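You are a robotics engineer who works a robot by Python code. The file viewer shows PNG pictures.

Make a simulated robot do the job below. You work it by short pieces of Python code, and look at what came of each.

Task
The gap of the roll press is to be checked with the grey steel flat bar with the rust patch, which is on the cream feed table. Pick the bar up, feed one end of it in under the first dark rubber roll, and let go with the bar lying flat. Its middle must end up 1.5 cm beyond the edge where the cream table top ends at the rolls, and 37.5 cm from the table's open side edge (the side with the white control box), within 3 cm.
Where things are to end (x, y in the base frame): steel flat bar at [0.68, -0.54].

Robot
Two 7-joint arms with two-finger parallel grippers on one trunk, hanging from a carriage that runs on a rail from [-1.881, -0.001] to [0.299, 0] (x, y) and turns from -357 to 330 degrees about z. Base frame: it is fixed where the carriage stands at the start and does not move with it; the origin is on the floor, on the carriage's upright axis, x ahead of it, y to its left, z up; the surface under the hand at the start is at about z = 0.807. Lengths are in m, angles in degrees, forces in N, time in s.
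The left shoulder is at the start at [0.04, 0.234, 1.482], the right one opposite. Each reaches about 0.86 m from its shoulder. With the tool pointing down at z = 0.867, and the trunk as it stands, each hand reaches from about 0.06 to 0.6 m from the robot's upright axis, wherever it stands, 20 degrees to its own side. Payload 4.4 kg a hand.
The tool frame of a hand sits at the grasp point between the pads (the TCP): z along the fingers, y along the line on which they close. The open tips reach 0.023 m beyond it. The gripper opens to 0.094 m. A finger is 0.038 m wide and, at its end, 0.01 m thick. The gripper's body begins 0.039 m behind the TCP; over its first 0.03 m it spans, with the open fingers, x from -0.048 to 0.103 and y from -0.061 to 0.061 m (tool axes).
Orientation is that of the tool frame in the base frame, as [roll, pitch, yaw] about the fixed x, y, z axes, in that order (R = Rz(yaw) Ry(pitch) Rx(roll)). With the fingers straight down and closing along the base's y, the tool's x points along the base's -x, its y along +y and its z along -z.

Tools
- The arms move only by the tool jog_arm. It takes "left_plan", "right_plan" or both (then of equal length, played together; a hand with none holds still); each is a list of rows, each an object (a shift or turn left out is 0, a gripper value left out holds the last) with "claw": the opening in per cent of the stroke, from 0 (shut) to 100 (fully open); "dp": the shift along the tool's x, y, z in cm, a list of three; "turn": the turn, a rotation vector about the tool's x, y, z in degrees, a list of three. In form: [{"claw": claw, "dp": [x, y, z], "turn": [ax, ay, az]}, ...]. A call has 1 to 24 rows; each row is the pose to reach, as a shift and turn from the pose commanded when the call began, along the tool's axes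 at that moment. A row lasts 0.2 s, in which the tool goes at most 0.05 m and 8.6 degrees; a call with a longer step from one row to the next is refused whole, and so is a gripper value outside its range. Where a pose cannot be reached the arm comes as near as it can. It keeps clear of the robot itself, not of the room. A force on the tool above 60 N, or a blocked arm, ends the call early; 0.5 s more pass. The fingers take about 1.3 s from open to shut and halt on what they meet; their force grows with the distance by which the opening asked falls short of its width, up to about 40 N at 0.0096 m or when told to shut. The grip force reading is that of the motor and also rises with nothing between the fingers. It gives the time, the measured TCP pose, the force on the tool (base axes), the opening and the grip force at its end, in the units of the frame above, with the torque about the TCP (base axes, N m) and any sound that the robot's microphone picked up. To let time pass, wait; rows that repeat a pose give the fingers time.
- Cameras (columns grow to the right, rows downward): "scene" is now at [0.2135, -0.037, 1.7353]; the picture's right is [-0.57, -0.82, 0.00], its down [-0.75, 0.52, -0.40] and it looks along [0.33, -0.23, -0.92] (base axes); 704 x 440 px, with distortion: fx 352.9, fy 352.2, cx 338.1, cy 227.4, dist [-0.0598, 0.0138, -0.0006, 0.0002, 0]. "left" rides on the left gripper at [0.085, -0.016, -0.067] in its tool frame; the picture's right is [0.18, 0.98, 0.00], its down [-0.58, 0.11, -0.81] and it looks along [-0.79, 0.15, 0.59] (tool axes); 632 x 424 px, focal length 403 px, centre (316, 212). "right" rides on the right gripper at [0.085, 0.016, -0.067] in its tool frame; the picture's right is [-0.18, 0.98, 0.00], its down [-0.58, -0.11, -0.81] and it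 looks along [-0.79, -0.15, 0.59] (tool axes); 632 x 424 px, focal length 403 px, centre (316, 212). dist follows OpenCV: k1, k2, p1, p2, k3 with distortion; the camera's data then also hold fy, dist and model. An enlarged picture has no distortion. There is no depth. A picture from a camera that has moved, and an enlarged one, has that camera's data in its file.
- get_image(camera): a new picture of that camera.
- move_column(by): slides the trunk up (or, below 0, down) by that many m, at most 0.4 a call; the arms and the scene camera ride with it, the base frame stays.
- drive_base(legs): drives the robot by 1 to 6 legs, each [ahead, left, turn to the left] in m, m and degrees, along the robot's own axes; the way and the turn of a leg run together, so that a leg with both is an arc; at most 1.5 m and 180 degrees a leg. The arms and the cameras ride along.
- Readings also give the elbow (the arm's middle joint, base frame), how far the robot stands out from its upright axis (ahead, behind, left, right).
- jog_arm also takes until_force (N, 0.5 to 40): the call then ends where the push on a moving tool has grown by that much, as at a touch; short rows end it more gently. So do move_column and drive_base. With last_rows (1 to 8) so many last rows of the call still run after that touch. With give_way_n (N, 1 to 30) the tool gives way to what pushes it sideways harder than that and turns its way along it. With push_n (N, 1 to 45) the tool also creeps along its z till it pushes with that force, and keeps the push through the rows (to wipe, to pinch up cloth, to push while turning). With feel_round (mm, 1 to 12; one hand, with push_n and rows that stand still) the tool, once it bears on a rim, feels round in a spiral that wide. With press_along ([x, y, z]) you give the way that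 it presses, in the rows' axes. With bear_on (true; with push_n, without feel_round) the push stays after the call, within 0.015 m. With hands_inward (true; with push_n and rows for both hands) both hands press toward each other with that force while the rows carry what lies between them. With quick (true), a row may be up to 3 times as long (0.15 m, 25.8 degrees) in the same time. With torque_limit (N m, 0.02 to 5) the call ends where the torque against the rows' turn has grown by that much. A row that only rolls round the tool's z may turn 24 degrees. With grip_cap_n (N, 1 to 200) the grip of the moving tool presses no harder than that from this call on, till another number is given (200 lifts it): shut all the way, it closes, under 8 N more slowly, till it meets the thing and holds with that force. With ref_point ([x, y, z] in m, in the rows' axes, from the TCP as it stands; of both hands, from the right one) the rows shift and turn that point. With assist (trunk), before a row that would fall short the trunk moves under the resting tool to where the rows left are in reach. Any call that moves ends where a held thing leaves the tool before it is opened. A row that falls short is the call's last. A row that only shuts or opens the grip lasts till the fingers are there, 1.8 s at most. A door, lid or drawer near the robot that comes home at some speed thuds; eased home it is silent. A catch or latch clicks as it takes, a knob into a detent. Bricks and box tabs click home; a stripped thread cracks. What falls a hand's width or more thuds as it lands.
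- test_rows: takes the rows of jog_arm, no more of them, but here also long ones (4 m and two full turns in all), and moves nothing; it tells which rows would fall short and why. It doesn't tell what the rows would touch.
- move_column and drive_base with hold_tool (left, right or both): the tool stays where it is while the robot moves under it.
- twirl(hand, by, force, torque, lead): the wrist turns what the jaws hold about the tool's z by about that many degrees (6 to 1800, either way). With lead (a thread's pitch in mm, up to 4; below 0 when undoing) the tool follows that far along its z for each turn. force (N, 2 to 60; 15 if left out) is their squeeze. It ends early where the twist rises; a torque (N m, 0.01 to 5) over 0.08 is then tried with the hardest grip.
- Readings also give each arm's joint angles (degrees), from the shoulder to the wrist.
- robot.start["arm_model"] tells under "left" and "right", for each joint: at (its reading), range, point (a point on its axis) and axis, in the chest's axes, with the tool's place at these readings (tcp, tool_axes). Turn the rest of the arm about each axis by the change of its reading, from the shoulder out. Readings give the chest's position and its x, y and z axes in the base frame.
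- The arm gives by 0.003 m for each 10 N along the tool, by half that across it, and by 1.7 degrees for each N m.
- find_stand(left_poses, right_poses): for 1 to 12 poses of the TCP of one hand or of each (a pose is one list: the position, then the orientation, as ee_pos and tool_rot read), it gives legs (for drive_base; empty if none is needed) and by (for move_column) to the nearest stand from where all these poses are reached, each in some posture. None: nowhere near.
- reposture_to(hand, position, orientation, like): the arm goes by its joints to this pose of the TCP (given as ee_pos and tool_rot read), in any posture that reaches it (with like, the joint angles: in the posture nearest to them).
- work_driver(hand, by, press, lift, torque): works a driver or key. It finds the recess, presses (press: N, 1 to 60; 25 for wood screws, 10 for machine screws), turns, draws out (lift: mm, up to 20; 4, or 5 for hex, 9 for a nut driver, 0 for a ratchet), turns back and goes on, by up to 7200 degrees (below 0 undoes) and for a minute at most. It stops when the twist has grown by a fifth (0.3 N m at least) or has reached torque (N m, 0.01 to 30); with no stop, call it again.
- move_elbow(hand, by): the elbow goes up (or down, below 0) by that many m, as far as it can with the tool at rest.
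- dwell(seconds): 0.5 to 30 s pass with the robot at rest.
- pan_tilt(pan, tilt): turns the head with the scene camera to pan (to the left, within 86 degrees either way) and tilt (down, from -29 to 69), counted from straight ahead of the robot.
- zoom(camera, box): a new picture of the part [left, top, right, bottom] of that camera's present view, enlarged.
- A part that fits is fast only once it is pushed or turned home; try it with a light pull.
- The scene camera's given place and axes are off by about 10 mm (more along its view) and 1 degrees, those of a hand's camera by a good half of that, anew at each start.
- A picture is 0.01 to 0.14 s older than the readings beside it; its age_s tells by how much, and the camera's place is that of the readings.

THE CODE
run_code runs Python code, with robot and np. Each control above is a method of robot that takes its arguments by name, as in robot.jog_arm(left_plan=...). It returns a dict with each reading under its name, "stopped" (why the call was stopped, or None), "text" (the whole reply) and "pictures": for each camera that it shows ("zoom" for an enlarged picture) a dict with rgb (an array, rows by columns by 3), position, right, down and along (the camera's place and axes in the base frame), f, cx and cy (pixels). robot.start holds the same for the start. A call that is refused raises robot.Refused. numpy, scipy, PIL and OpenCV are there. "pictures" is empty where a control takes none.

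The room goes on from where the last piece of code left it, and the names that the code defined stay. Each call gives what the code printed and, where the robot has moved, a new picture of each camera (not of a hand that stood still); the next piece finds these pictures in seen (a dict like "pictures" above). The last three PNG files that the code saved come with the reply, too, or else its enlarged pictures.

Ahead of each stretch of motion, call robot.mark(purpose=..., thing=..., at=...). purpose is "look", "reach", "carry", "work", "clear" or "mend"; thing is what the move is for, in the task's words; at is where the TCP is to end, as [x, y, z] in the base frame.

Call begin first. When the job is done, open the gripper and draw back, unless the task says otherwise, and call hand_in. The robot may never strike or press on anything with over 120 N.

Request:
begin()

```text
The code runs in /workdir/runs/start0.
clock: 0.0
left_ee_pos: [0.5126, -0.07, 1.1015]
left_tool_rot: [180.0, 0.0, -180.0]
left_contact_force: [0.1, 0.3, 0.4]
left_wrist_torque: [0.03, 0.01, -0.01]
left_width: 0.0941
left_finger_force: 0.2
left_joint angles: [39.3, -7.4, -46.5, 72.3, 23.8, -104.5, 48.4]
left_elbow: [0.2919, 0.1634, 1.2112]
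right_ee_pos: [0.2576, -0.3667, 1.0913]
right_tool_rot: [180.0, -0.1, -179.9]
right_contact_force: [0.7, -0.1, -0.3]
right_wrist_torque: [-0.01, 0.0, -0.01]
right_width: 0.0941
right_finger_force: 0.0
right_joint angles: [-14.8, 71.1, -23.0, 132.3, 49.6, -76.9, 48.5]
right_elbow: [0.0316, -0.5843, 1.346]
trunk travel left (down, up): [-0.619, 0.151]
robot x, y, heading: [0.0014, -0.0017, 0.2]
stands out: [0.568, 0.094, 0.299, 0.666]
chest position: [-0.0003, -0.0005, 1.4817]
chest axes: [[1.0, 0.0, 0.0], [0.0, 1.0, 0.0], [0.0, 0.0, 1.0]]
head pan, tilt: [-34.7, 66.4]
at 0 s; pictures: scene, right, left
```

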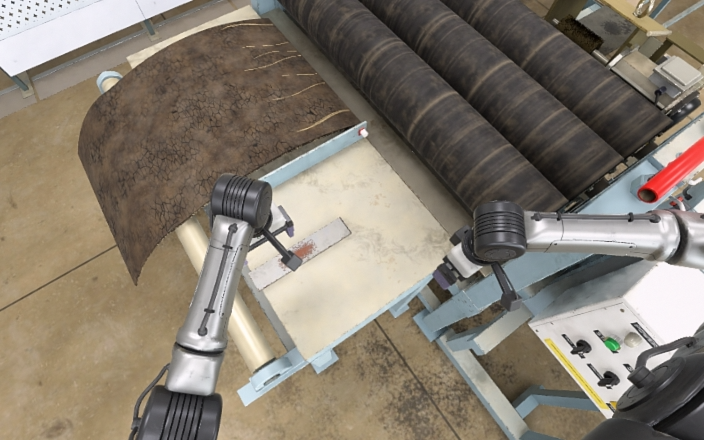

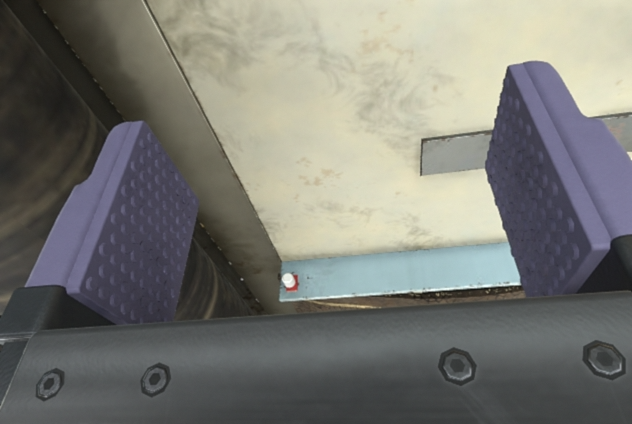

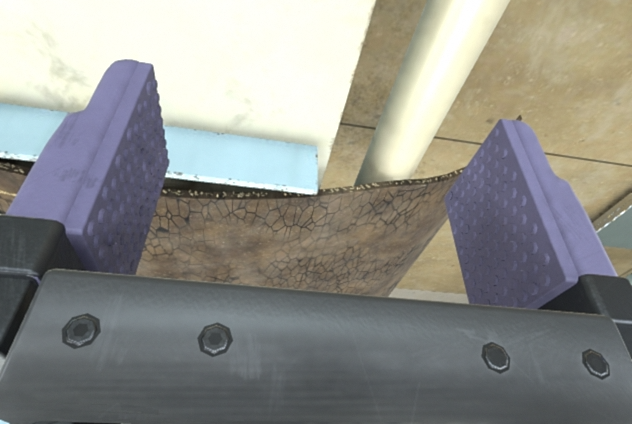

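```python
import numpy as np, cv2
from PIL import Image
print(robot.start.keys())
for k,v in robot.start['pictures'].items():
    print(k,{a:b for a,b in v.items() if a!='rgb'})
print(robot.start['arm_model'])
z=robot.zoom(camera='scene',box=[220,100,500,330])
print(z['text'])
print({a:b for a,b in z['pictures']['zoom'].items() if a!='rgb'}, z['pictures']['zoom']['rgb'].shape)
```

```text
dict_keys(['stopped', 'text', 'clock', 'left_ee_pos', 'left_tool_rot', 'left_contact_force', 'left_wrist_torque', 'left_width', 'left_finger_force', 'left_joint angles', 'left_elbow', 'right_ee_pos', 'right_tool_rot', 'right_contact_force', 'right_wrist_torque', 'right_width', 'right_finger_force', 'right_joint angles', 'right_elbow', 'trunk travel left (down, up)', 'robot x, y, heading', 'stands out', 'chest position', 'chest axes', 'head pan, tilt', 'pictures', 'arm_model'])
scene {'position': array([ 0.2135, -0.037 ,  1.7353]), 'right': array([-0.5689, -0.8224,  0.    ]), 'down': array([-0.7535,  0.5213, -0.4006]), 'along': array([ 0.3294, -0.2279, -0.9163]), 'f': 352.9, 'cx': 338.1, 'cy': 227.4, 'fy': 352.2, 'dist': array([-0.0598,  0.0138, -0.0006,  0.0002,  0.    ]), 'model': 'radial', 'age_s': 0.096}
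right {'position': array([ 0.1721, -0.3523,  1.1579]), 'right': array([1.818e-01, 9.833e-01, 6.000e-04]), 'down': array([ 0.5815, -0.1079,  0.8064]), 'along': array([ 0.793 , -0.1462, -0.5914]), 'f': 402.6, 'cx': 316.0, 'cy': 212.0, 'age_s': 0.118}
left {'position': array([ 0.4288, -0.0849,  1.1691]), 'right': array([-0.1831,  0.9831, -0.    ]), 'down': array([0.5821, 0.1085, 0.806 ]), 'along': array([ 0.7923,  0.1475, -0.5921]), 'f': 402.6, 'cx': 316.0, 'cy': 212.0, 'age_s': 0.105}
{'left': {'at': [39.27, -7.37, -46.49, 72.33, 23.8, -104.53, 48.43], 'range': [[-66.0, 170.0], [-23.0, 147.0], [-147.0, 147.0], [2.0, 144.0], [-164.0, 164.0], [-115.0, 115.0], [-172.0, 172.0]], 'point': [[0.04, 0.1614, 0.0], [0.04, 0.2343, 0.0], [0.1105, 0.2199, -0.0862], [0.2899, 0.1638, -0.2716], [0.371, 0.0914, -0.2732], [0.5132, -0.0689, -0.2177], [0.5132, -0.0689, -0.2727]], 'axis': [[0.0, -1.0, 0.0], [0.7742, 0.0, 0.6329], [-0.6277, 0.1283, 0.7678], [-0.6173, -0.6829, -0.3906], [-0.6423, 0.7242, -0.2508], [-0.7481, -0.6635, 0.0], [0.0001, -0.0001, 1.0]], 'slides': [False, False, False, False, False, False, False], 'tcp': [0.5132, -0.0689, -0.3797], 'tool_axes': [[-1.0, 0.0, 0.0001], [0.0, 1.0, 0.0001], [-0.0001, 0.0001, -1.0]]}, 'right': {'at': [-14.8, 71.09, -22.97, 132.27, 49.64, -76.89, 48.46], 'range': [[-66.0, 170.0], [-23.0, 147.0], [-147.0, 147.0], [2.0, 144.0], [-164.0, 164.0], [-115.0, 115.0], [-172.0, 172.0]], 'point': [[0.04, -0.1614, 0.0], [0.04, -0.2344, 0.0], [0.0307, -0.3406, -0.0352], [0.0339, -0.5847, -0.1359], [0.1158, -0.5279, -0.1792], [0.2585, -0.3663, -0.2296], [0.2585, -0.3663, -0.2846]], 'axis': [[0.0, -1.0, 0.0], [-0.9668, 0.0, 0.2554], [-0.0828, -0.946, -0.3134], [0.5998, -0.2984, 0.7424], [0.6446, 0.73, -0.2274], [0.7497, -0.6618, 0.0005], [0.0, -0.0008, -1.0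]], 'slides': [False, False, False, False, False, False, False], 'tcp': [0.2585, -0.3664, -0.3916], 'tool_axes': [[-1.0, -0.0018, 0.0], [-0.0018, 1.0, -0.0008], [0.0, -0.0008, -1.0]]}}
1.88 times; it has an f, cx and cy of its own
{'position': array([ 0.2135, -0.037 ,  1.7353]), 'right': array([-0.5689, -0.8224,  0.    ]), 'down': array([-0.7535,  0.5213, -0.4006]), 'along': array([ 0.3294, -0.2279, -0.9163]), 'f': 663.8, 'cx': 309.3, 'cy': 244.5, 'age_s': 0.096} (442, 704, 3)
at 0 s; pictures: 002_zoom.png
```

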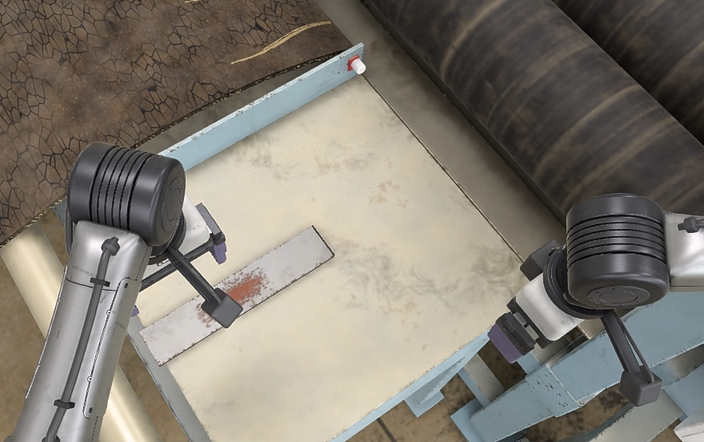

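```python
def ray(p,u,v):
    if p.get('dist') is not None:
        K=np.array([[p['f'],0,p['cx']],[0,p.get('fy',p['f']),p['cy']],[0,0,1]])
        x,y=cv2.undistortPoints(np.array([[[u,v]]],float),K,np.array(p['dist']))[0,0]
    else:
        x=(u-p['cx'])/p['f']; y=(v-p['cy'])/p['f']
    d=x*np.array(p['right'])+y*np.array(p['down'])+np.array(p['along'])
    return np.array(p['position']),d/np.linalg.norm(d)
def onz(p,u,v,z):
    o,d=ray(p,u,v); return o+d*(z-o[2])/d[2]
def proj(p,P):
    q=np.array(P)-p['position']
    x,y,zz=q@p['right'],q@p['down'],q@p['along']
    x/=zz;y/=zz
    if p.get('dist') is not None:
        k1,k2,p1,p2,k3=p['dist']; r2=x*x+y*y
        s=1+k1*r2+k2*r2*r2
        x,y=x*s+2*p1*x*y+p2*(r2+2*x*x), y*s+p1*(r2+2*y*y)+2*p2*x*y
    return np.array([p['cx']+p['f']*x,p['cy']+p.get('fy',p['f'])*y])
def tri(obs):
    A=np.zeros((3,3));b=np.zeros(3);R=[]
    for p,u,v in obs:
        o,d=ray(p,u,v);M=np.eye(3)-np.outer(d,d);A+=M;b+=M@o;R.append((o,M))
    X=np.linalg.solve(A,b)
    return X,[np.linalg.norm(M@(X-o)) for o,M in R]
np.set_printoptions(precision=4,suppress=True)
S0=robot.start['pictures']
z1=z['pictures']['zoom']
z2=robot.zoom(camera='scene',box=[235,205,365,300])['pictures']['zoom']
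z3=robot.zoom(camera='scene',box=[320,80,450,180])['pictures']['zoom']
z4=robot.zoom(camera='scene',box=[380,170,560,340])['pictures']['zoom']
```

```text
at 0 s; pictures: 003_zoom.png, 004_zoom.png, 005_zoom.png
```

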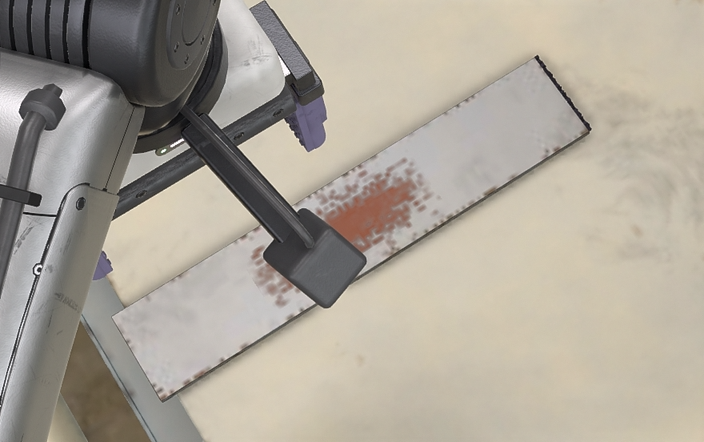

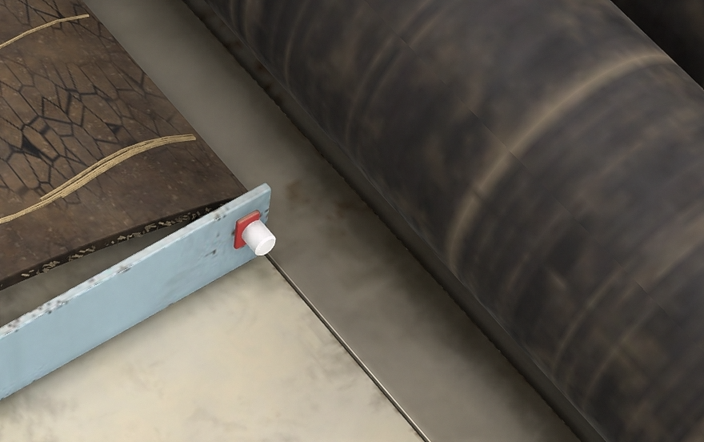

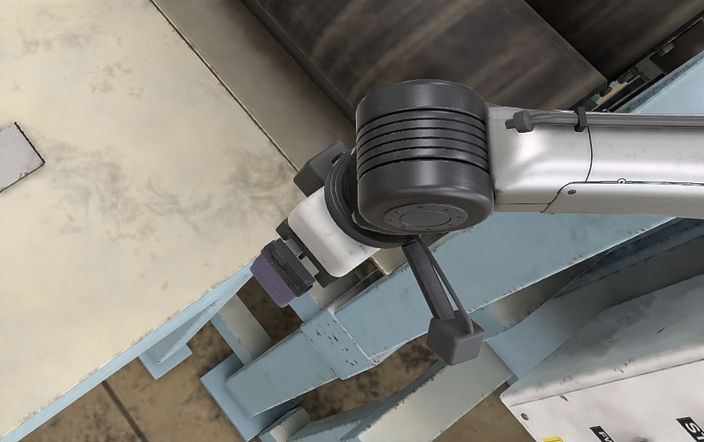

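```python
zt=0.807
for n,uv in dict(a=(537,56),b=(590,128),c=(162,400),d=(112,317)).items():
    print(n,onz(z2,*uv,zt+0.008))
print('edge at rolls',[onz(z3,*uv,zt) for uv in [(268,256),(427,440)]],[onz(z4,*uv,zt) for uv in [(152,2),(297,170)]])
print('open side',[onz(z4,*uv,zt) for uv in [(0,437),(250,262)]],[onz(z1,*uv,zt) for uv in [(330,440),(490,330)]])
print('fence bottom',[onz(z3,*uv,zt) for uv in [(0,399),(255,258)]])
print('rear edge',[onz(z2,*uv,zt) for uv in [(110,277),(205,440)]])
R0=S0['right'];L0=S0['left']
print('tri a',tri([(z2,537,56),(R0,421,175)]))
print('tri b',tri([(z2,590,128),(R0,421,140)]))
print('tri corner',tri([(z3,268,256),(R0,280,261)]))
print('button',tri([(z3,263,244),(R0,289,282)]))
print('right edge',[onz(R0,*uv,zt) for uv in [(280,261),(146,0),(421,175),(421,140)]])
print('left',[onz(L0,*uv,zt) for uv in [(374,0),(328,170),(318,146),(170,127),(0,104)]])
zr=robot.zoom(camera='right',box=[130,130,430,330])['pictures']['zoom']
zr2=robot.zoom(camera='right',box=[0,0,300,200])['pictures']['zoom']
zr3=robot.zoom(camera='right',box=[390,110,510,190])['pictures']['zoom']
```

```text
a [ 0.5683 -0.2885  0.815 ]
b [ 0.5096 -0.2874  0.815 ]
c [0.5116 0.0123 0.815 ]
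d [0.5711 0.0121 0.815 ]
edge at rolls [array([ 0.7581, -0.5247,  0.807 ]), array([ 0.5655, -0.522 ,  0.807 ])] [array([ 0.6099, -0.5213,  0.807 ]), array([ 0.3422, -0.5174,  0.807 ])]
open side [array([ 0.2953, -0.0801,  0.807 ]), array([ 0.2908, -0.4035,  0.807 ])] [array([ 0.294 , -0.1268,  0.807 ]), array([ 0.2878, -0.4059,  0.807 ])]
fence bottom [array([ 0.7661, -0.2919,  0.807 ]), array([ 0.7622, -0.5156,  0.807 ])]
rear edge [array([0.5965, 0.0016, 0.807 ]), array([0.48 , 0.004, 0.807])]
tri a (array([ 0.5676, -0.2894,  0.8212]), [np.float64(0.0028956059073055426), np.float64(0.002895605907305777)])
tri b (array([ 0.5112, -0.2898,  0.8163]), [np.float64(0.0032512358338688697), np.float64(0.003251235833869023)])
tri corner (array([ 0.7509, -0.5197,  0.8202]), [np.float64(0.0016773454138363808), np.float64(0.00167734541383639)])
button (array([ 0.7318, -0.497 ,  0.8705]), [np.float64(0.002098156599839643), np.float64(0.0020981565998394844)])
right edge [array([ 0.775 , -0.5282,  0.807 ]), array([ 0.3137, -0.5265,  0.807 ]), array([ 0.5871, -0.2889,  0.807 ]), array([ 0.5235, -0.2905,  0.807 ])]
left [array([ 0.5924, -0.0023,  0.807 ]), array([0.8176, 0.0037, 0.807 ]), array([ 0.7768, -0.0176,  0.807 ]), array([ 0.7783, -0.1951,  0.807 ]), array([ 0.7782, -0.3775,  0.807 ])]
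at 0 s; pictures: 006_zoom.png, 007_zoom.png, 008_zoom.png
```

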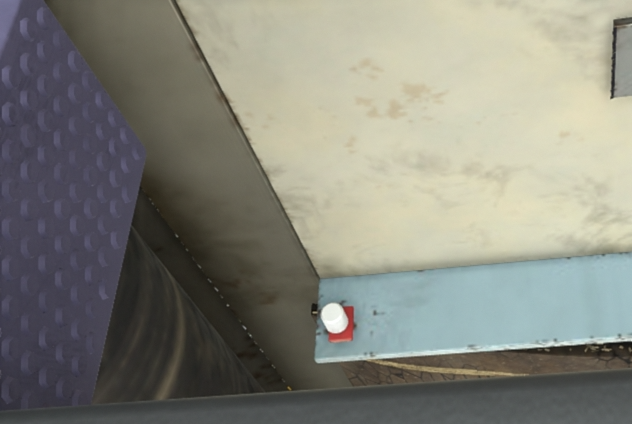

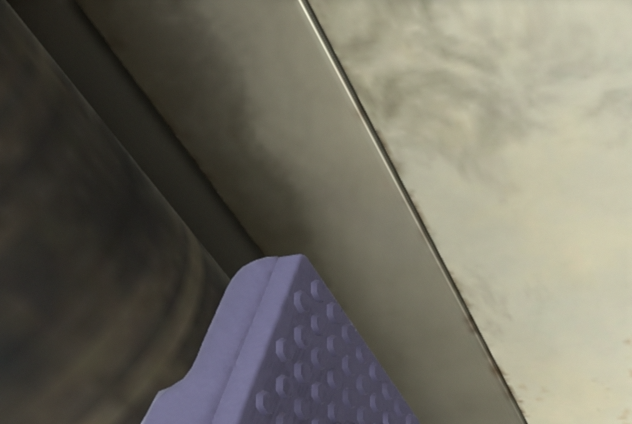

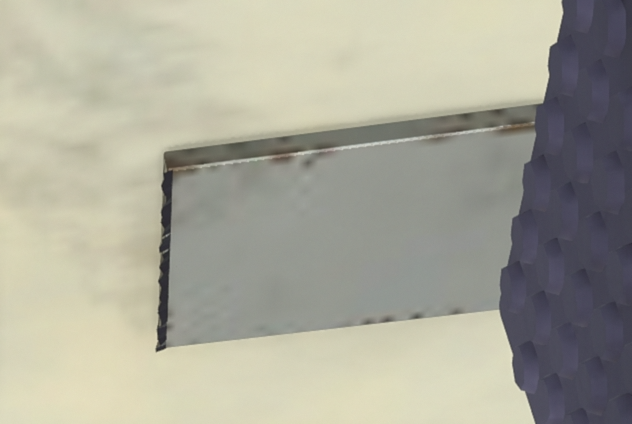

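```python
def yz_line(p,u,v):
    o,d=ray(p,u,v); dd=d[1:]/np.linalg.norm(d[1:]); return o[1:],dd
for nm,p,uvs in [('scene near sil',z3,[(205,0),(450,262),(600,435)]),('scene dark edge',z3,[(183,0),(400,240),(582,440)]),('scene far sil',z3,[(612,0),(700,85)]),('right near sil',zr2,[(8,0),(130,155),(228,280)]),('right dark edge',zr2,[(72,0),(170,135),(262,255)])]:
    for uv in uvs:
        o,d=yz_line(p,*uv); print(nm,o,np.degrees(np.arctan2(-d[0],-d[1])), onz(p,*uv,zt))
z5=robot.zoom(camera='scene',box=[335,105,395,150])['pictures']['zoom']
z6=robot.zoom(camera='scene',box=[480,60,704,260])['pictures']['zoom']
z7=robot.zoom(camera='scene',box=[440,220,704,440])['pictures']['zoom']
```

```text
scene near sil [-0.037   1.7353] 32.809838598319566 [ 0.9942 -0.6355  0.807 ]
scene near sil [-0.037   1.7353] 32.71978256459543 [ 0.6763 -0.6334  0.807 ]
scene near sil [-0.037   1.7353] 32.36706022406352 [ 0.499  -0.6254  0.807 ]
scene dark edge [-0.037   1.7353] 32.160544238938556 [ 1.0045 -0.6207  0.807 ]
scene dark edge [-0.037   1.7353] 31.923188243736348 [ 0.7135 -0.6153  0.807 ]
scene dark edge [-0.037   1.7353] 31.781476579316006 [ 0.5031 -0.6122  0.807 ]
scene far sil [-0.037   1.7353] 43.2085840758294 [ 0.805 -0.909  0.807]
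scene far sil [-0.037   1.7353] 43.106308576715705 [ 0.6973 -0.9059  0.807 ]
right near sil [-0.3523  1.1579] 39.96754828196438 [ 0.2914 -0.6464  0.807 ]
right near sil [-0.3523  1.1579] 40.039779444176574 [ 0.3652 -0.6472  0.807 ]
right near sil [-0.3523  1.1579] 40.13857687576753 [ 0.4457 -0.6482  0.807 ]
right dark edge [-0.3523  1.1579] 37.42200088484248 [ 0.2962 -0.6208  0.807 ]
right dark edge [-0.3523  1.1579] 37.49617061738942 [ 0.359  -0.6215  0.807 ]
right dark edge [-0.3523  1.1579] 37.31818969117857 [ 0.4328 -0.6198  0.807 ]
at 0 s; pictures: 009_zoom.png, 010_zoom.png, 011_zoom.png
```

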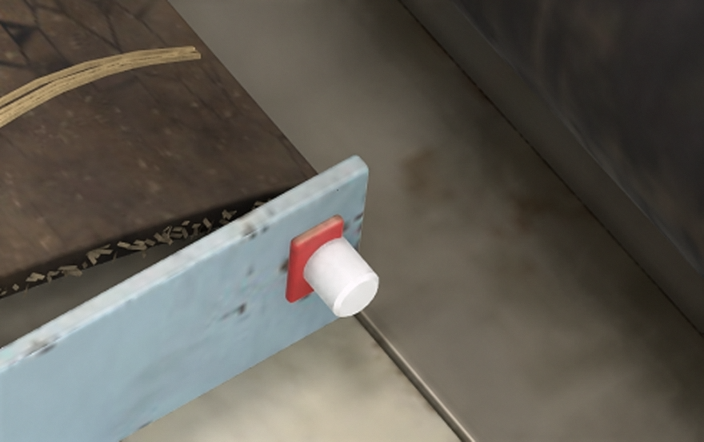

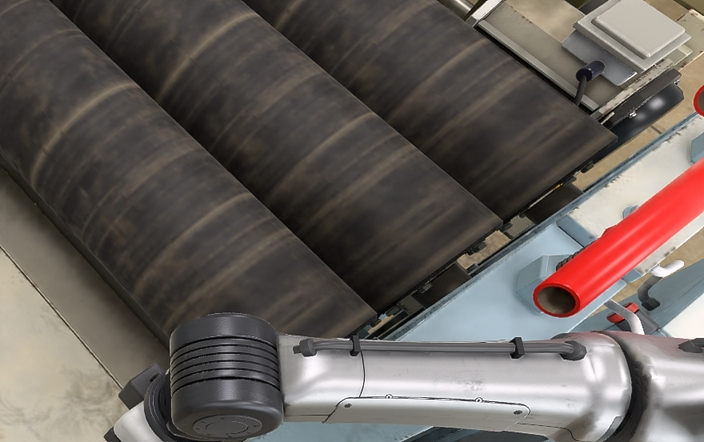

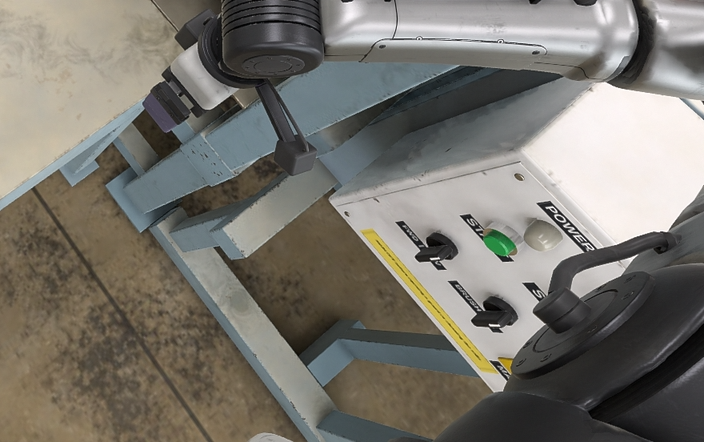

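```python
z8=robot.zoom(camera='scene',box=[420,195,540,315])['pictures']['zoom']
z9=robot.zoom(camera='right',box=[250,250,340,310])['pictures']['zoom']
z10=robot.zoom(camera='scene',box=[238,255,298,300])['pictures']['zoom']
print('thickness: ',onz(zr3,165,152,zt),[onz(zr3,168,171,zt+t) for t in (0.005,0.006,0.008,0.01)],[onz(zr3,160,349,zt+t) for t in (0.005,0.006,0.008,0.01)])
```

```text
thickness:  [ 0.5212 -0.2902  0.807 ] [array([ 0.5223, -0.2902,  0.812 ]), array([ 0.5212, -0.2904,  0.813 ]), array([ 0.5192, -0.2908,  0.815 ]), array([ 0.5172, -0.2911,  0.817 ])] [array([ 0.5831, -0.2906,  0.812 ]), array([ 0.5819, -0.2907,  0.813 ]), array([ 0.5795, -0.2911,  0.815 ]), array([ 0.5772, -0.2915,  0.817 ])]
at 0 s; pictures: 012_zoom.png, 013_zoom.png, 014_zoom.png
```

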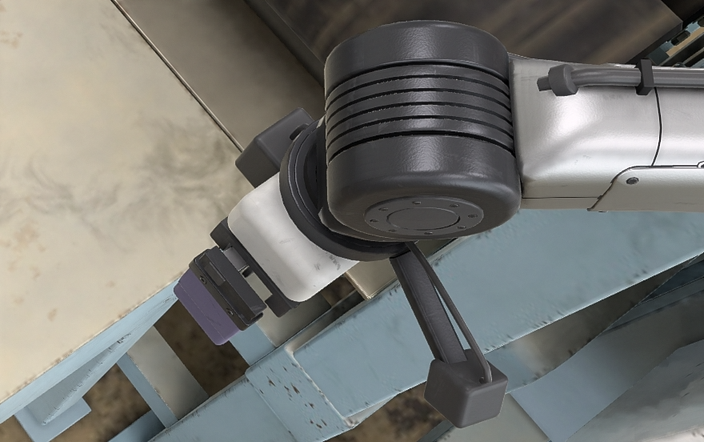

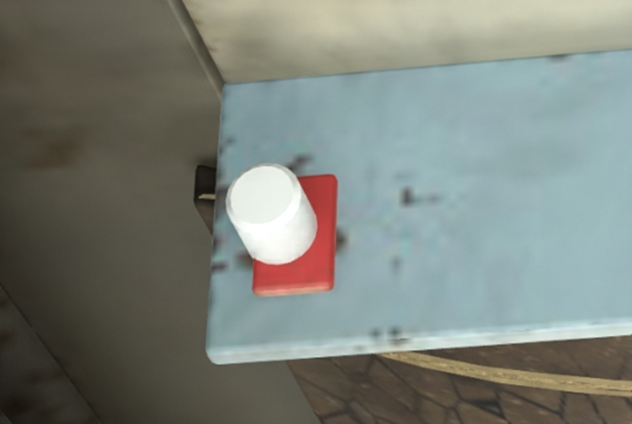

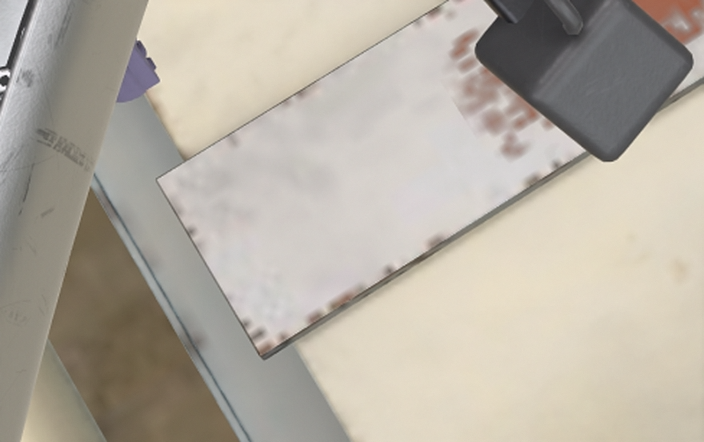

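```python
from scipy.spatial.transform import Rotation as Rot
from scipy.optimize import least_squares
def ony(p,u,v,y):
    o,d=ray(p,u,v); return o+d*(y-o[1])/d[1]
def onx(p,u,v,x):
    o,d=ray(p,u,v); return o+d*(x-o[0])/d[0]
print('fence corner (right cam)',onz(z9,223,86,zt),'top',onx(z9,208,352,0.772), 'scene',onz(z5,356,316,zt))
pairs=[((z2,537,56),[0.5819,-0.2907,0.813]),((z2,591,130),[0.5212,-0.2902,0.807]),((z3,268,256),[0.771,-0.528,0.807])]
def corr(p,w):
    q=dict(p);R=Rot.from_rotvec(w).as_matrix()
    for k in('right','down','along'):q[k]=R@p[k]
    return q
def res(w):
    r=[]
    for (p,u,v),P in pairs: r+=list(onz(corr(p,w),u,v,P[2])[:2]-P[:2])
    r.append(onz(corr(z4,w),297,170,zt)[1]+0.5265)
    return r+list(w*0.05)
w=least_squares(res,np.zeros(3)).x; print(np.degrees(w),np.array(res(w)))
for n,uv in dict(a=(537,56),b=(590,128),c=(162,398),d=(112,317)).items(): print(n,onz(corr(z2,w),*uv,zt+0.006))
print('side',[onz(corr(z4,w),*uv,zt) for uv in [(0,437),(250,262)]])
print('stud tip',tri([(corr(z5,w),357,295),(z9,263,196)]))
print('fence top',tri([(corr(z5,w),367,166),(z9,208,352)]))
print('box',[ony(corr(z8,w),u,v,y) for u,v,y in [(236,162,-0.352),(300,108,-0.382),(300,108,-0.352),(175,290,-0.314),(222,345,-0.314),(470,428,-0.335),(228,222,-0.33),(303,303,-0.33)]])
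rot=[180,0,90]
print(Rot.from_euler('xyz',rot,degrees=True).as_matrix())
poses=[[0.552,-0.07,0.90]+rot,[0.552,-0.07,0.831]+rot,[0.68,-0.25,0.85]+rot,[0.68,-0.47,0.831]+rot,[0.68,-0.42,0.95]+rot]
print(robot.find_stand(left_poses=poses)['text'])
print(robot.find_stand(right_poses=poses)['text'])
print(robot.find_stand(left_poses=poses[:2])['text'])
```

```text
fence corner (right cam) [ 0.7792 -0.5261  0.807 ] top [ 0.772  -0.524   0.8822] scene [ 0.7601 -0.5236  0.807 ]
[-0.3515 -0.3697  0.6428] [-0.0025 -0.001  -0.0005 -0.0023  0.0025  0.0003  0.0029 -0.0003 -0.0003
  0.0006]
a [ 0.5794 -0.2917  0.813 ]
b [ 0.5202 -0.2911  0.813 ]
c [0.5192 0.0097 0.813 ]
d [0.5781 0.0107 0.813 ]
side [array([ 0.3018, -0.0849,  0.807 ]), array([ 0.3011, -0.4094,  0.807 ])]
stud tip (array([ 0.7551, -0.508 ,  0.8516]), [np.float64(0.00013662015626930428), np.float64(0.0001366201562692789)])
fence top (array([ 0.7776, -0.5257,  0.8797]), [np.float64(0.00011300865902371117), np.float64(0.00011300865902363838)])
box [array([ 0.3025, -0.352 ,  1.1215]), array([ 0.302 , -0.382 ,  1.1535]), array([ 0.2943, -0.352 ,  1.2041]), array([ 0.2747, -0.314 ,  1.0374]), array([ 0.2356, -0.314 ,  1.0402]), array([ 0.1405, -0.335 ,  1.1569]), array([ 0.2805, -0.33  ,  1.1141]), array([ 0.2265, -0.33  ,  1.1197])]
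[[ 0.  1.  0.]
 [ 1. -0. -0.]
 [ 0.  0. -1.]]
legs: [[0.0742, 0.0001, 0.0], [0.0, 0.0, -90.0]]
by: -0.2
legs: [[0.2242, 0.0002, 0.0]]
by: -0.2
legs: [[0.0742, 0.0001, 0.0]]
by: -0.3
at 0 s; pictures: scene
```

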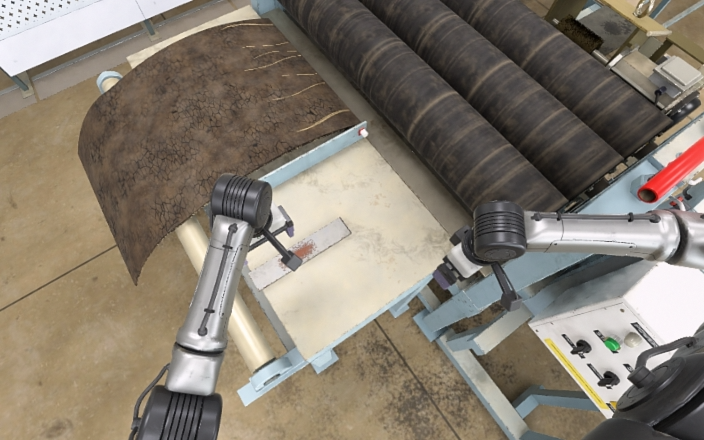

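```python
def RM(rpy): return Rot.from_euler('xyz',rpy,degrees=True).as_matrix()
def rows_abs(p0,R0_,poses):
    out=[]
    for P,R,c in poses:
        r={'dp':[float(a) for a in 100*R0_.T@(np.array(P)-p0)],'turn':[float(a) for a in Rot.from_matrix(R0_.T@R).as_rotvec(degrees=True)]}
        if c is not None: r['claw']=float(c)
        out.append(r)
    return out
RG=RM([180,0,90])
p0=np.array(robot.start['right_ee_pos']);Rr=RM(robot.start['right_tool_rot'])
for dx in (0.29,0.25):
    sh=np.array([-dx,0,0])
    ps=[(np.array(P)+sh,RG,None) for P in [[0.55,-0.095,0.93],[0.55,-0.095,0.83],[0.55,-0.095,0.87],[0.68,-0.33,0.85],[0.68,-0.40,0.83],[0.68,-0.51,0.828],[0.68,-0.54,0.825],[0.66,-0.40,0.98]]]
    t=robot.test_rows(right_plan=rows_abs(p0,Rr,ps)); print(dx,t['text'])
AM=robot.start['arm_model']
def fk(hand,q):
    m=AM[hand];T=np.eye(4);pts=[]
    for i in range(7):
        a=np.array(m['axis'][i]);a/=np.linalg.norm(a);p=np.array(m['point'][i])
        pts.append(T[:3,:3]@p+T[:3,3])
        R=Rot.from_rotvec(a*np.radians(q[i]-m['at'][i])).as_matrix()
        A=np.eye(4);A[:3,:3]=R;A[:3,3]=p-R@p;T=T@A
    return T[:3,:3]@np.array(m['tcp'])+T[:3,3],T[:3,:3]@np.array(m['tool_axes']).T,pts
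def ik(hand,P,R,q0):
    rg=np.array(AM[hand]['range'])
    def f(q):
        p,r,_=fk(hand,q);return np.r_[(p-P)*100,Rot.from_matrix(r@R.T).as_rotvec()*30,(q-q0)*0.002]
    s=least_squares(f,q0,bounds=(rg[:,0],rg[:,1]));return s.x,np.linalg.norm(s.fun[:6])
ch=np.array([0.29,0,1.4817]);q=np.array(AM['right']['at'])
way=[p0+[0.29,0,0],[0.55,-0.095,0.93],[0.55,-0.095,0.83],[0.68,-0.33,0.85],[0.68,-0.5,0.83]]
for i in range(1,len(way)):
    for s in np.linspace(0.1,1,10):
        P=np.array(way[i-1])*(1-s)+np.array(way[i])*s
        q,e=ik('right',P-ch,RM([180,0,180-90*s]) if i==1 else RG,q)
    print(way[i],q.round(0),round(e,3),fk('right',q)[2][3]+ch)
```

```text
0.29 every row is in reach
0.25 every row is in reach
[0.55, -0.095, 0.93] [-12.   9. -33. 107.   1. -92. 124.] 0.0 [ 0.2787 -0.2766  1.1118]
[0.55, -0.095, 0.83] [ -9.   7. -33.  86.   1. -75. 124.] 0.0 [ 0.2953 -0.2636  1.1087]
[0.68, -0.33, 0.85] [  4.  24. -20.  75.  25. -72. 102.] 0.0 [ 0.3826 -0.3789  1.1388]
[0.68, -0.5, 0.83] [ 10.  32. -14.  52.  39. -61.  79.] 0.0 [ 0.4163 -0.4282  1.1715]
at 0 s; pictures: scene
```

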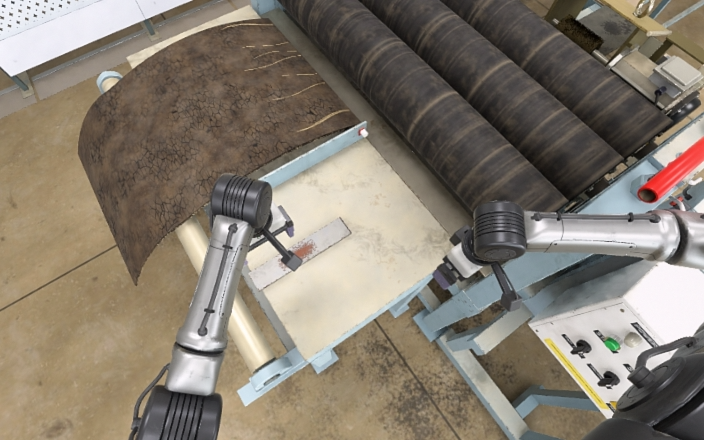

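```python
robot.mark(purpose='reach',thing='steel flat bar',at=[0.55,-0.092,0.831])
r=robot.drive_base(legs=[[0.29,0,0]])
print(r['text'])
```

```text
clock: 2.9
left_ee_pos: [0.5403, -0.0677, 1.1026]
left_tool_rot: [180.0, 0.0, -180.0]
left_contact_force: [-0.7, 0.6, -0.5]
left_wrist_torque: [0.01, -0.02, 0.0]
left_width: 0.0941
left_finger_force: 0.1
left_joint angles: [39.3, -7.4, -46.5, 72.3, 23.8, -104.5, 48.4]
left_elbow: [0.3181, 0.1621, 1.2092]
right_ee_pos: [0.2843, -0.3659, 1.09]
right_tool_rot: [180.0, -0.1, -179.9]
right_contact_force: [-0.1, 0.4, 0.2]
right_wrist_torque: [-0.02, 0.04, 0.0]
right_width: 0.0941
right_finger_force: 0.1
right_joint angles: [-14.8, 71.1, -23.0, 132.3, 49.6, -76.9, 48.5]
right_elbow: [0.0639, -0.586, 1.347]
trunk travel left (down, up): [-0.619, 0.151]
robot x, y, heading: [0.0261, 0.0003, -0.1]
stands out: [0.568, 0.094, 0.299, 0.666]
chest position: [0.0267, -0.0002, 1.4818]
chest axes: [[1.0, 0.0, 0.0], [0.0, 1.0, 0.0], [0.0, 0.0, 1.0]]
head pan, tilt: [-34.7, 66.4]
stops so far: 1
stopped in leg 1: the robot was blocked (the scanner: something stands in an arm's way); the commanded pose is now the measured one
at 3 s; pictures: scene, right, left
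```

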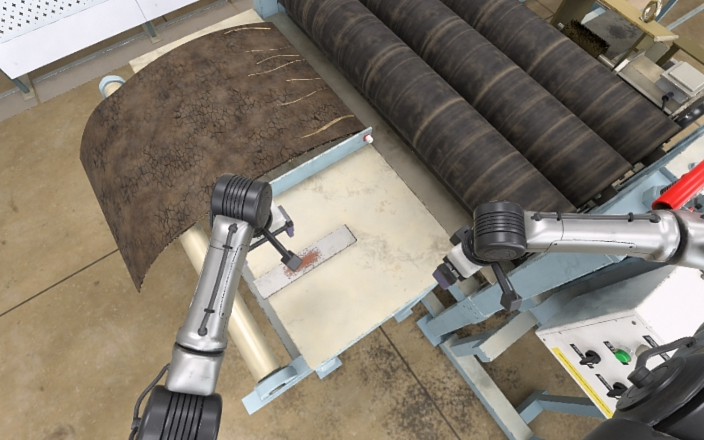

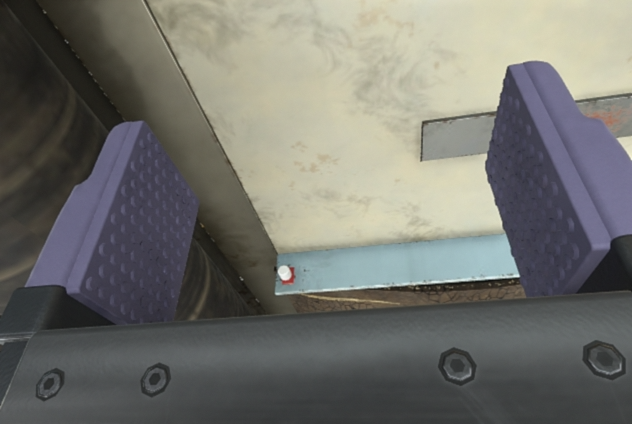

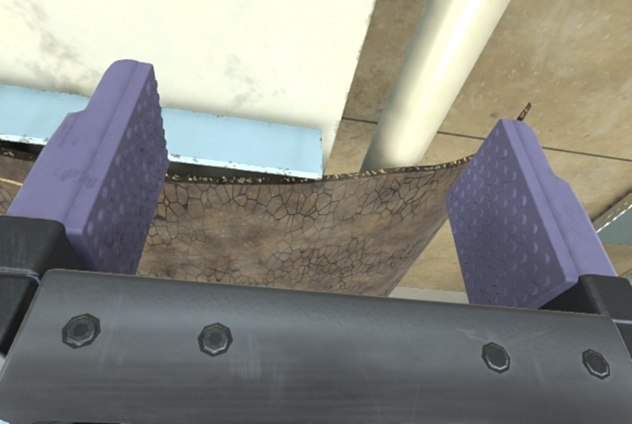

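```python
S1=seen
print({a:b for a,b in S1['scene'].items() if a!='rgb'})
y6=robot.zoom(camera='scene',box=[480,60,704,260])['pictures']['zoom']
y7=robot.zoom(camera='scene',box=[440,220,704,440])['pictures']['zoom']
y8=robot.zoom(camera='scene',box=[604,130,704,280])['pictures']['zoom']
def match(a,b):
    g1=cv2.cvtColor(a['rgb'],cv2.COLOR_RGB2GRAY);g2=cv2.cvtColor(b['rgb'],cv2.COLOR_RGB2GRAY)
    s=cv2.SIFT_create();k1,d1=s.detectAndCompute(g1,None);k2,d2=s.detectAndCompute(g2,None)
    out=[]
    for m,n in cv2.BFMatcher().knnMatch(d1,d2,k=2):
        if m.distance<0.7*n.distance:
            u=k1[m.queryIdx].pt;v=k2[m.trainIdx].pt
            if np.hypot(u[0]-v[0],u[1]-v[1])>3:
                X,e=tri([(a,*u),(b,*v)])
                if e[0]<0.004: out.append((np.round(u),X))
    return out
for a,b in((z6,y6),(z7,y7)):
    for u,X in match(a,b)[::3]: print(u,X.round(3))
    print()
```

```text
{'position': array([ 0.2404, -0.037 ,  1.7353]), 'right': array([-0.569 , -0.8224,  0.    ]), 'down': array([-0.7535,  0.5213, -0.4006]), 'along': array([ 0.3294, -0.2279, -0.9163]), 'f': 352.9, 'cx': 338.1, 'cy': 227.4, 'fy': 352.2, 'dist': array([-0.0598,  0.0138, -0.0006,  0.0002,  0.    ]), 'model': 'radial', 'age_s': 0.124}
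[ 48. 146.] [ 0.627 -0.58   0.976]
[62. 15.] [ 0.757 -0.699  1.028]
[ 92. 102.] [ 0.627 -0.641  1.018]
[137.  59.] [ 0.695 -0.812  0.942]
[174.  76.] [ 0.629 -0.812  0.963]
[197. 130.] [ 0.55  -0.789  0.944]
[217. 210.] [ 0.418 -0.654  1.016]
[250. 187.] [ 0.434 -0.759  0.965]
[269.  16.] [ 0.657 -1.058  0.922]
[284.  31.] [ 0.613 -1.03   0.94 ]
[287. 230.] [ 0.353 -0.709  1.008]
[316.  54.] [ 0.547 -1.011  0.958]
[359. 159.] [ 0.356 -0.763  1.094]
[397. 133.] [ 0.376 -0.933  1.007]
[410. 302.] [ 0.206 -0.822  0.935]
[472. 279.] [ 0.188 -0.786  1.05 ]
[484.  18.] [ 0.475 -1.367  0.895]
[493. 231.] [ 0.215 -0.901  1.014]
[509.  58.] [ 0.375 -1.158  1.006]
[563.  74.] [ 0.329 -1.314  0.929]
[570.  10.] [ 0.414 -1.531  0.873]
[572.  69.] [ 0.326 -1.33   0.931]
[576.  25.] [ 0.372 -1.375  0.953]
[581. 180.] [ 0.2   -1.105  0.974]
[584.  21.] [ 0.368 -1.374  0.963]
[588. 111.] [ 0.266 -1.273  0.935]
[592.  32.] [ 0.344 -1.325  0.986]
[598. 232.] [ 0.171 -0.625  1.294]
[599.  65.] [ 0.308 -1.357  0.938]
[600. 121.] [ 0.247 -1.342  0.89 ]
[604. 189.] [ 0.187 -0.777  1.214]
[613.  96.] [ 0.262 -1.338  0.928]
[621. 128.] [ 0.221 -1.385  0.871]
[632.  67.] [ 0.285 -1.533  0.855]
[644. 108.] [ 0.224 -1.363  0.922]
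[646. 203.] [ 0.165 -0.692  1.285]
[651. 294.] [ 0.073 -0.893  1.078]
[654. 125.] [ 0.198 -1.39   0.895]
[658. 150.] [ 0.184 -0.857  1.212]
[671.  73.] [ 0.239 -1.437  0.934]

[  7. 236.] [ 0.282 -0.214 -0.007]
[ 32. 231.] [ 0.255 -0.272 -0.007]
[ 47. 237.] [ 0.221 -0.293  0.004]
[ 54. 211.] [ 0.262 -0.348 -0.016]
[ 58. 218.] [ 0.242 -0.34   0.022]
[ 59. 232.] [ 0.215 -0.328 -0.012]
[ 62. 223.] [ 0.228 -0.345 -0.003]
[ 73. 253.] [ 0.156 -0.322  0.   ]
[ 79. 254.] [ 0.147 -0.329  0.034]
[ 86. 256.] [ 0.132 -0.346 -0.007]
[ 86. 341.] [-0.013 -0.226  0.011]
[ 93. 275.] [ 0.09  -0.327  0.025]
[105. 299.] [ 0.03  -0.324 -0.013]
[106. 192.] [ 0.223 -0.489 -0.016]
[110. 291.] [ 0.038 -0.341  0.001]
[111. 299.] [ 0.018 -0.338 -0.034]
[113. 163.] [ 0.271 -0.556 -0.041]
[118. 317.] [-0.018 -0.323 -0.005]
[120. 209.] [ 0.172 -0.487  0.002]
[124. 169.] [ 0.243 -0.565 -0.019]
[125. 323.] [-0.039 -0.33  -0.012]
[134. 324.] [-0.052 -0.345 -0.009]
[138. 291.] [ 0.    -0.397  0.007]
[147. 230.] [ 0.091 -0.52  -0.04 ]
[150. 339.] [-0.095 -0.352  0.01 ]
[155. 363.] [-0.148 -0.336 -0.039]
[160. 313.] [-0.07  -0.412 -0.009]
[162. 296.] [-0.043 -0.438 -0.002]
[166. 343.] [-0.129 -0.384 -0.023]
[168. 382.] [-0.181 -0.325  0.026]
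[173. 179.] [ 0.163 -0.534  0.318]
[174. 341.] [-0.137 -0.402 -0.03 ]
[179. 341.] [-0.14  -0.408 -0.003]
[184. 281.] [-0.034 -0.48   0.094]
[193. 208.] [ 0.09  -0.545  0.268]
[198. 348.] [-0.178 -0.435 -0.008]
[209. 315.] [-0.144 -0.511 -0.028]
[212. 331.] [-0.17  -0.488 -0.011]
[218. 249.] [-0.004 -0.536  0.259]
[232. 322.] [-0.112 -0.45   0.303]
[236. 349.] [-0.216 -0.492  0.044]
[243. 270.] [-0.027 -0.484  0.448]
[253. 295.] [-0.165 -0.619  0.005]
[258. 202.] [ 0.057 -0.552  0.544]
[323. 393.] [-0.378 -0.58   0.077]
[333. 357.] [-0.344 -0.652  0.073]
[378. 215.] [ 0.015 -0.494  0.922]
[401. 224.] [-0.012 -0.519  0.902]
[420. 258.] [-0.041 -0.491  0.933]
[437. 247.] [-0.041 -0.508  0.946]
[439. 194.] [ 0.027 -0.486  1.055]
[444. 268.] [-0.07  -0.513  0.916]
[457. 283.] [-0.095 -0.522  0.9  ]
[466. 217.] [-0.017 -0.517  1.012]
[473. 321.] [-0.118 -0.487  0.931]
[475. 309.] [-0.124 -0.515  0.903]
[490. 325.] [-0.118 -0.481  0.964]
[498. 325.] [0.385 0.192 2.127]
[504. 246.] [-0.044 -0.501  1.049]
[518. 176.] [ 0.013 -0.516  1.118]
[543. 205.] [-0.018 -0.518  1.111]
[549. 204.] [-0.019 -0.519  1.118]
[553. 185.] [-0.004 -0.521  1.136]
[564. 221.] [-0.037 -0.52   1.115]
at 3 s; pictures: 024_zoom.png, 025_zoom.png, 026_zoom.png
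```

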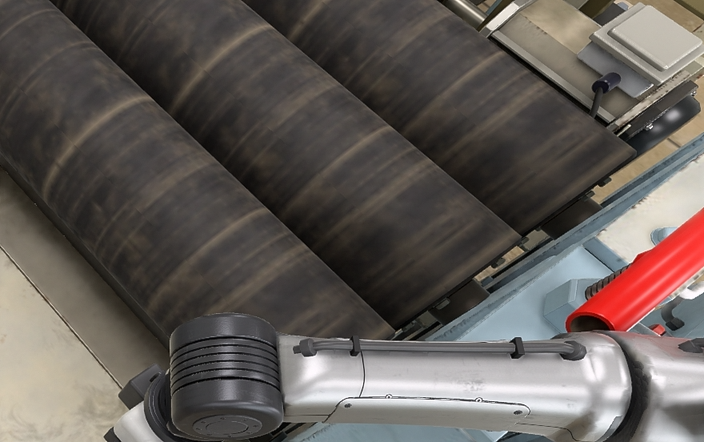

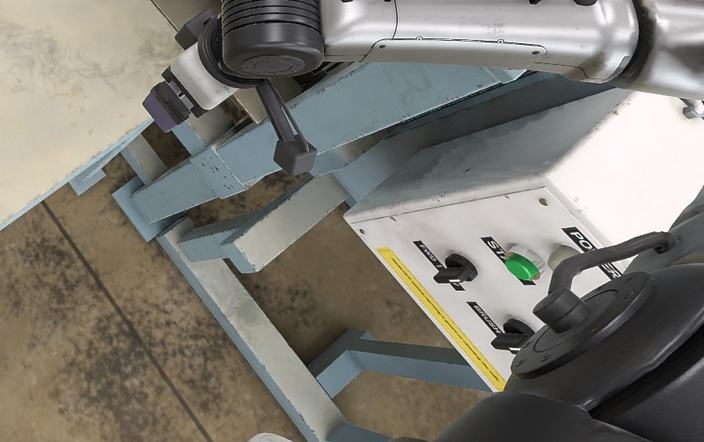

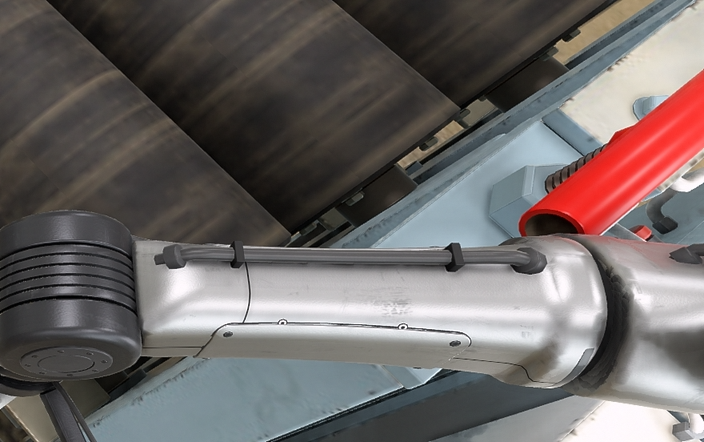

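```python
def redmask(p):
    a=p['rgb'].astype(int);return (a[...,0]>110)&(a[...,1]<70)&(a[...,2]<70)
for p in (z6,y6):
    m=redmask(p);m[:200]=0;m[:,620:]=0;ys,xs=np.nonzero(m);print(xs.min(),ys[xs<=xs.min()+1].mean())
PE,e=tri([(corr(z6,w),534,295),(corr(y6,w),566.5,324)]);print('rim',PE,e)
o,d=ray(corr(z6,w),556,299);PEc=o+d*(PE[1]-o[1])/d[1];print('end centre',PEc)
o,d=ray(corr(z6,w),700,188);PE2=o+d*(PEc[2]-o[2])/d[2];print('far at the same z',PE2)
print('box corner',tri([(corr(z7,w),519,152),(corr(y7,w),543,176)]),tri([(corr(z7,w),330,199),(corr(y7,w),343,215)]))
def segd(a,b,c,d):
    s=np.linspace(0,1,40)[:,None];A=a+(b-a)*s;B=c+(d-c)*s
    return np.min(np.linalg.norm(A[:,None]-B[None],axis=2))
PA=PEc;PB=PEc+[0,-0.3,0]
def boxd(a,b):
    s=np.linspace(0,1,40)[:,None];A=a+(b-a)*s
    return np.min(np.linalg.norm(A-np.clip(A,[-0.3,-0.8,0.8],[0.035,-0.515,1.14]),axis=1))
ch=np.array(r['chest position']);q0=np.array(r['right_joint angles']);p0=np.array(r['right_ee_pos'])
_,_,pts=fk('right',q0);S,E,W=pts[1]+ch,pts[3]+ch,pts[5]+ch;F=pts[4]+ch
print('now',segd(E,W,PA,PB),segd(F+(F-W)*0.4,W,PA,PB),boxd(E,W))
ax=(W-S)/np.linalg.norm(W-S)
for ph in range(-50,70,10):
    Rr=Rot.from_rotvec(ax*np.radians(ph));e=S+Rr.apply(E-S);f=S+Rr.apply(F-S)
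    print(ph,e,round(segd(f+(f-W)*0.4,W,PA,PB),3),round(boxd(e,W),3),'drive',round(min(segd(e+[x,0,0],W+[x,0,0],PA,PB) for x in np.linspace(0,0.27,28)),3))
for goal in ([0.285,-0.09,1.09],[0.285,-0.09,0.96]):
    q=q0.copy();print(goal)
    for s in np.linspace(0.05,1,20):
        P=p0*(1-s)+np.array(goal)*s
        q,e=ik('right',P-ch,RM([180,0,180-90*s]),q);pts=fk('right',q)[2]
        if round(s*20)%2==0: print(round(s,2),q.round(0),pts[3]+ch,round(segd(pts[3]+ch,pts[5]+ch,PA,PB),3),round(boxd(pts[3]+ch,pts[5]+ch),3))
```

```text
533 296.1578947368421
566 322.3636363636364
rim [ 0.1726 -0.556   1.2892] [np.float64(0.00036072892840818664), np.float64(0.0003607289284080602)]
end centre [ 0.163  -0.556   1.2981]
far at the same z [ 0.1616 -0.725   1.2981]
box corner (array([ 0.0334, -0.5488,  1.1105]), [np.float64(0.00013225294289503955), np.float64(0.00013225294289474497)]) (array([ 0.0355, -0.5706,  0.7287]), [np.float64(0.0005516075345953283), np.float64(0.0005516075345953313)])
now 0.05421812575135665 0.03453413032306375 0.19990733647924994
-50 [ 0.2527 -0.5595  1.5141] 0.163 0.311 drive 0.165
-40 [ 0.2121 -0.581   1.4878] 0.134 0.303 drive 0.137
-30 [ 0.1714 -0.5946  1.4569] 0.101 0.288 drive 0.107
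-20 [ 0.1318 -0.5999  1.4222] 0.067 0.265 drive 0.078
-10 [ 0.0945 -0.5966  1.3849] 0.037 0.235 drive 0.055
0 [ 0.0606 -0.5849  1.3459] 0.035 0.2 drive 0.033
10 [ 0.0312 -0.5652  1.3066] 0.063 0.162 drive 0.006
20 [ 0.0072 -0.538   1.2682] 0.097 0.126 drive 0.035
30 [-0.0108 -0.5041  1.2317] 0.13 0.092 drive 0.084
40 [-0.0221 -0.4647  1.1983] 0.159 0.077 drive 0.135
50 [-0.0265 -0.4208  1.169 ] 0.185 0.099 drive 0.184
60 [-0.0237 -0.3739  1.1447] 0.205 0.141 drive 0.205
[0.285, -0.09, 1.09]
0.1 [-12.  65. -24. 134.  46. -84.  58.] [ 0.0585 -0.5679  1.3084] 0.066 0.169
0.2 [-10.  59. -26. 136.  43. -90.  68.] [ 0.0591 -0.5468  1.2728] 0.087 0.135
0.3 [ -8.  52. -27. 137.  40. -96.  77.] [ 0.0613 -0.5218  1.2395] 0.113 0.103
0.4 [  -6.   46.  -29.  137.   36. -102.   86.] [ 0.064  -0.4931  1.2091] 0.143 0.078
0.5 [  -5.   40.  -30.  137.   32. -107.   95.] [ 0.0666 -0.4614  1.1822] 0.177 0.075
0.6 [  -4.   33.  -32.  137.   27. -111.  103.] [ 0.0684 -0.4273  1.1592] 0.211 0.096
0.7 [  -4.   27.  -33.  136.   22. -115.  111.] [ 0.0693 -0.392   1.1406] 0.246 0.128
0.8 [   1.   27.  -41.  135.   23. -115.  127.] [ 0.0972 -0.3887  1.1404] 0.239 0.141
0.9 [   6.   26.  -48.  133.   24. -115.  142.] [ 0.125  -0.38    1.1402] 0.239 0.162
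1.0 [  11.   24.  -55.  131.   25. -115.  157.] [ 0.1506 -0.3663  1.14  ] 0.247 0.188
[0.285, -0.09, 0.96]
0.1 [-12.  64. -25. 132.  45. -83.  58.] [ 0.0559 -0.5639  1.3011] 0.071 0.161
0.2 [-11.  57. -27. 132.  40. -88.  66.] [ 0.0532 -0.5391  1.262 ] 0.099 0.123
0.3 [-10.  50. -29. 131.  35. -92.  74.] [ 0.0506 -0.5112  1.2279] 0.132 0.089
0.4 [ -9.  43. -30. 130.  30. -95.  82.] [ 0.0475 -0.4808  1.1985] 0.167 0.069
0.5 [ -9.  37. -31. 128.  25. -97.  90.] [ 0.0436 -0.4486  1.1737] 0.202 0.075
0.6 [ -9.  31. -32. 125.  20. -99.  97.] [ 0.0389 -0.4151  1.1534] 0.237 0.101
0.7 [-10.  26. -33. 123.  15. -99. 104.] [ 0.0337 -0.3809  1.1372] 0.271 0.134
0.8 [-10.  20. -34. 120.  11. -99. 111.] [ 0.0281 -0.3464  1.1251] 0.303 0.169
0.9 [-11.  15. -34. 116.   6. -99. 118.] [ 0.0226 -0.312   1.1167] 0.335 0.203
1.0 [-12.   9. -34. 112.   1. -97. 125.] [ 0.0176 -0.278   1.1118] 0.365 0.237
at 3 s; pictures: none, as the robot has not moved
```

```python
def brief(r,h='right'):
    print({k:r[k] for k in r if k in('clock','stopped',h+'_ee_pos',h+'_tool_rot',h+'_contact_force',h+'_wrist_torque',h+'_width',h+'_finger_force',h+'_joint angles',h+'_elbow','chest position')})
    print('   ',[l for l in r['text'].split('\n') if not l.startswith(('left_','right_','clock','chest','trunk','stands','head','robot x'))])
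robot.mark(purpose='reach',thing='steel flat bar',at=[0.55,-0.092,0.831])
r=robot.move_column(by=0.10);brief(r)
if not r['stopped']:
    r=robot.drive_base(legs=[[0.265,0,0]]);brief(r)
```

```text
{'stopped': None, 'clock': 4.6, 'right_ee_pos': [0.2844, -0.3669, 1.1905], 'right_tool_rot': [180.0, -0.1, -179.9], 'right_contact_force': [0.1, -0.7, 0.8], 'right_wrist_torque': [0.03, -0.03, -0.04], 'right_width': 0.0941, 'right_finger_force': 0.1, 'right_joint angles': [-15.0, 71.0, -22.8, 132.2, 49.7, -76.9, 48.3], 'right_elbow': [0.0595, -0.5834, 1.4444], 'chest position': [0.027, -0.0001, 1.5822]}
    ['stops so far: 1']
{'stopped': None, 'clock': 6.7, 'right_ee_pos': [0.5496, -0.3661, 1.1897], 'right_tool_rot': [180.0, -0.1, -179.8], 'right_contact_force': [-0.1, -0.6, 0.2], 'right_wrist_torque': [0.03, 0.02, 0.02], 'right_width': 0.0941, 'right_finger_force': 0.0, 'right_joint angles': [-15.0, 71.0, -22.8, 132.3, 49.6, -76.9, 48.4], 'right_elbow': [0.3231, -0.5816, 1.4445], 'chest position': [0.2905, -0.0002, 1.5811]}
    ['stops so far: 1']
at 7 s; pictures: scene, right, left
```

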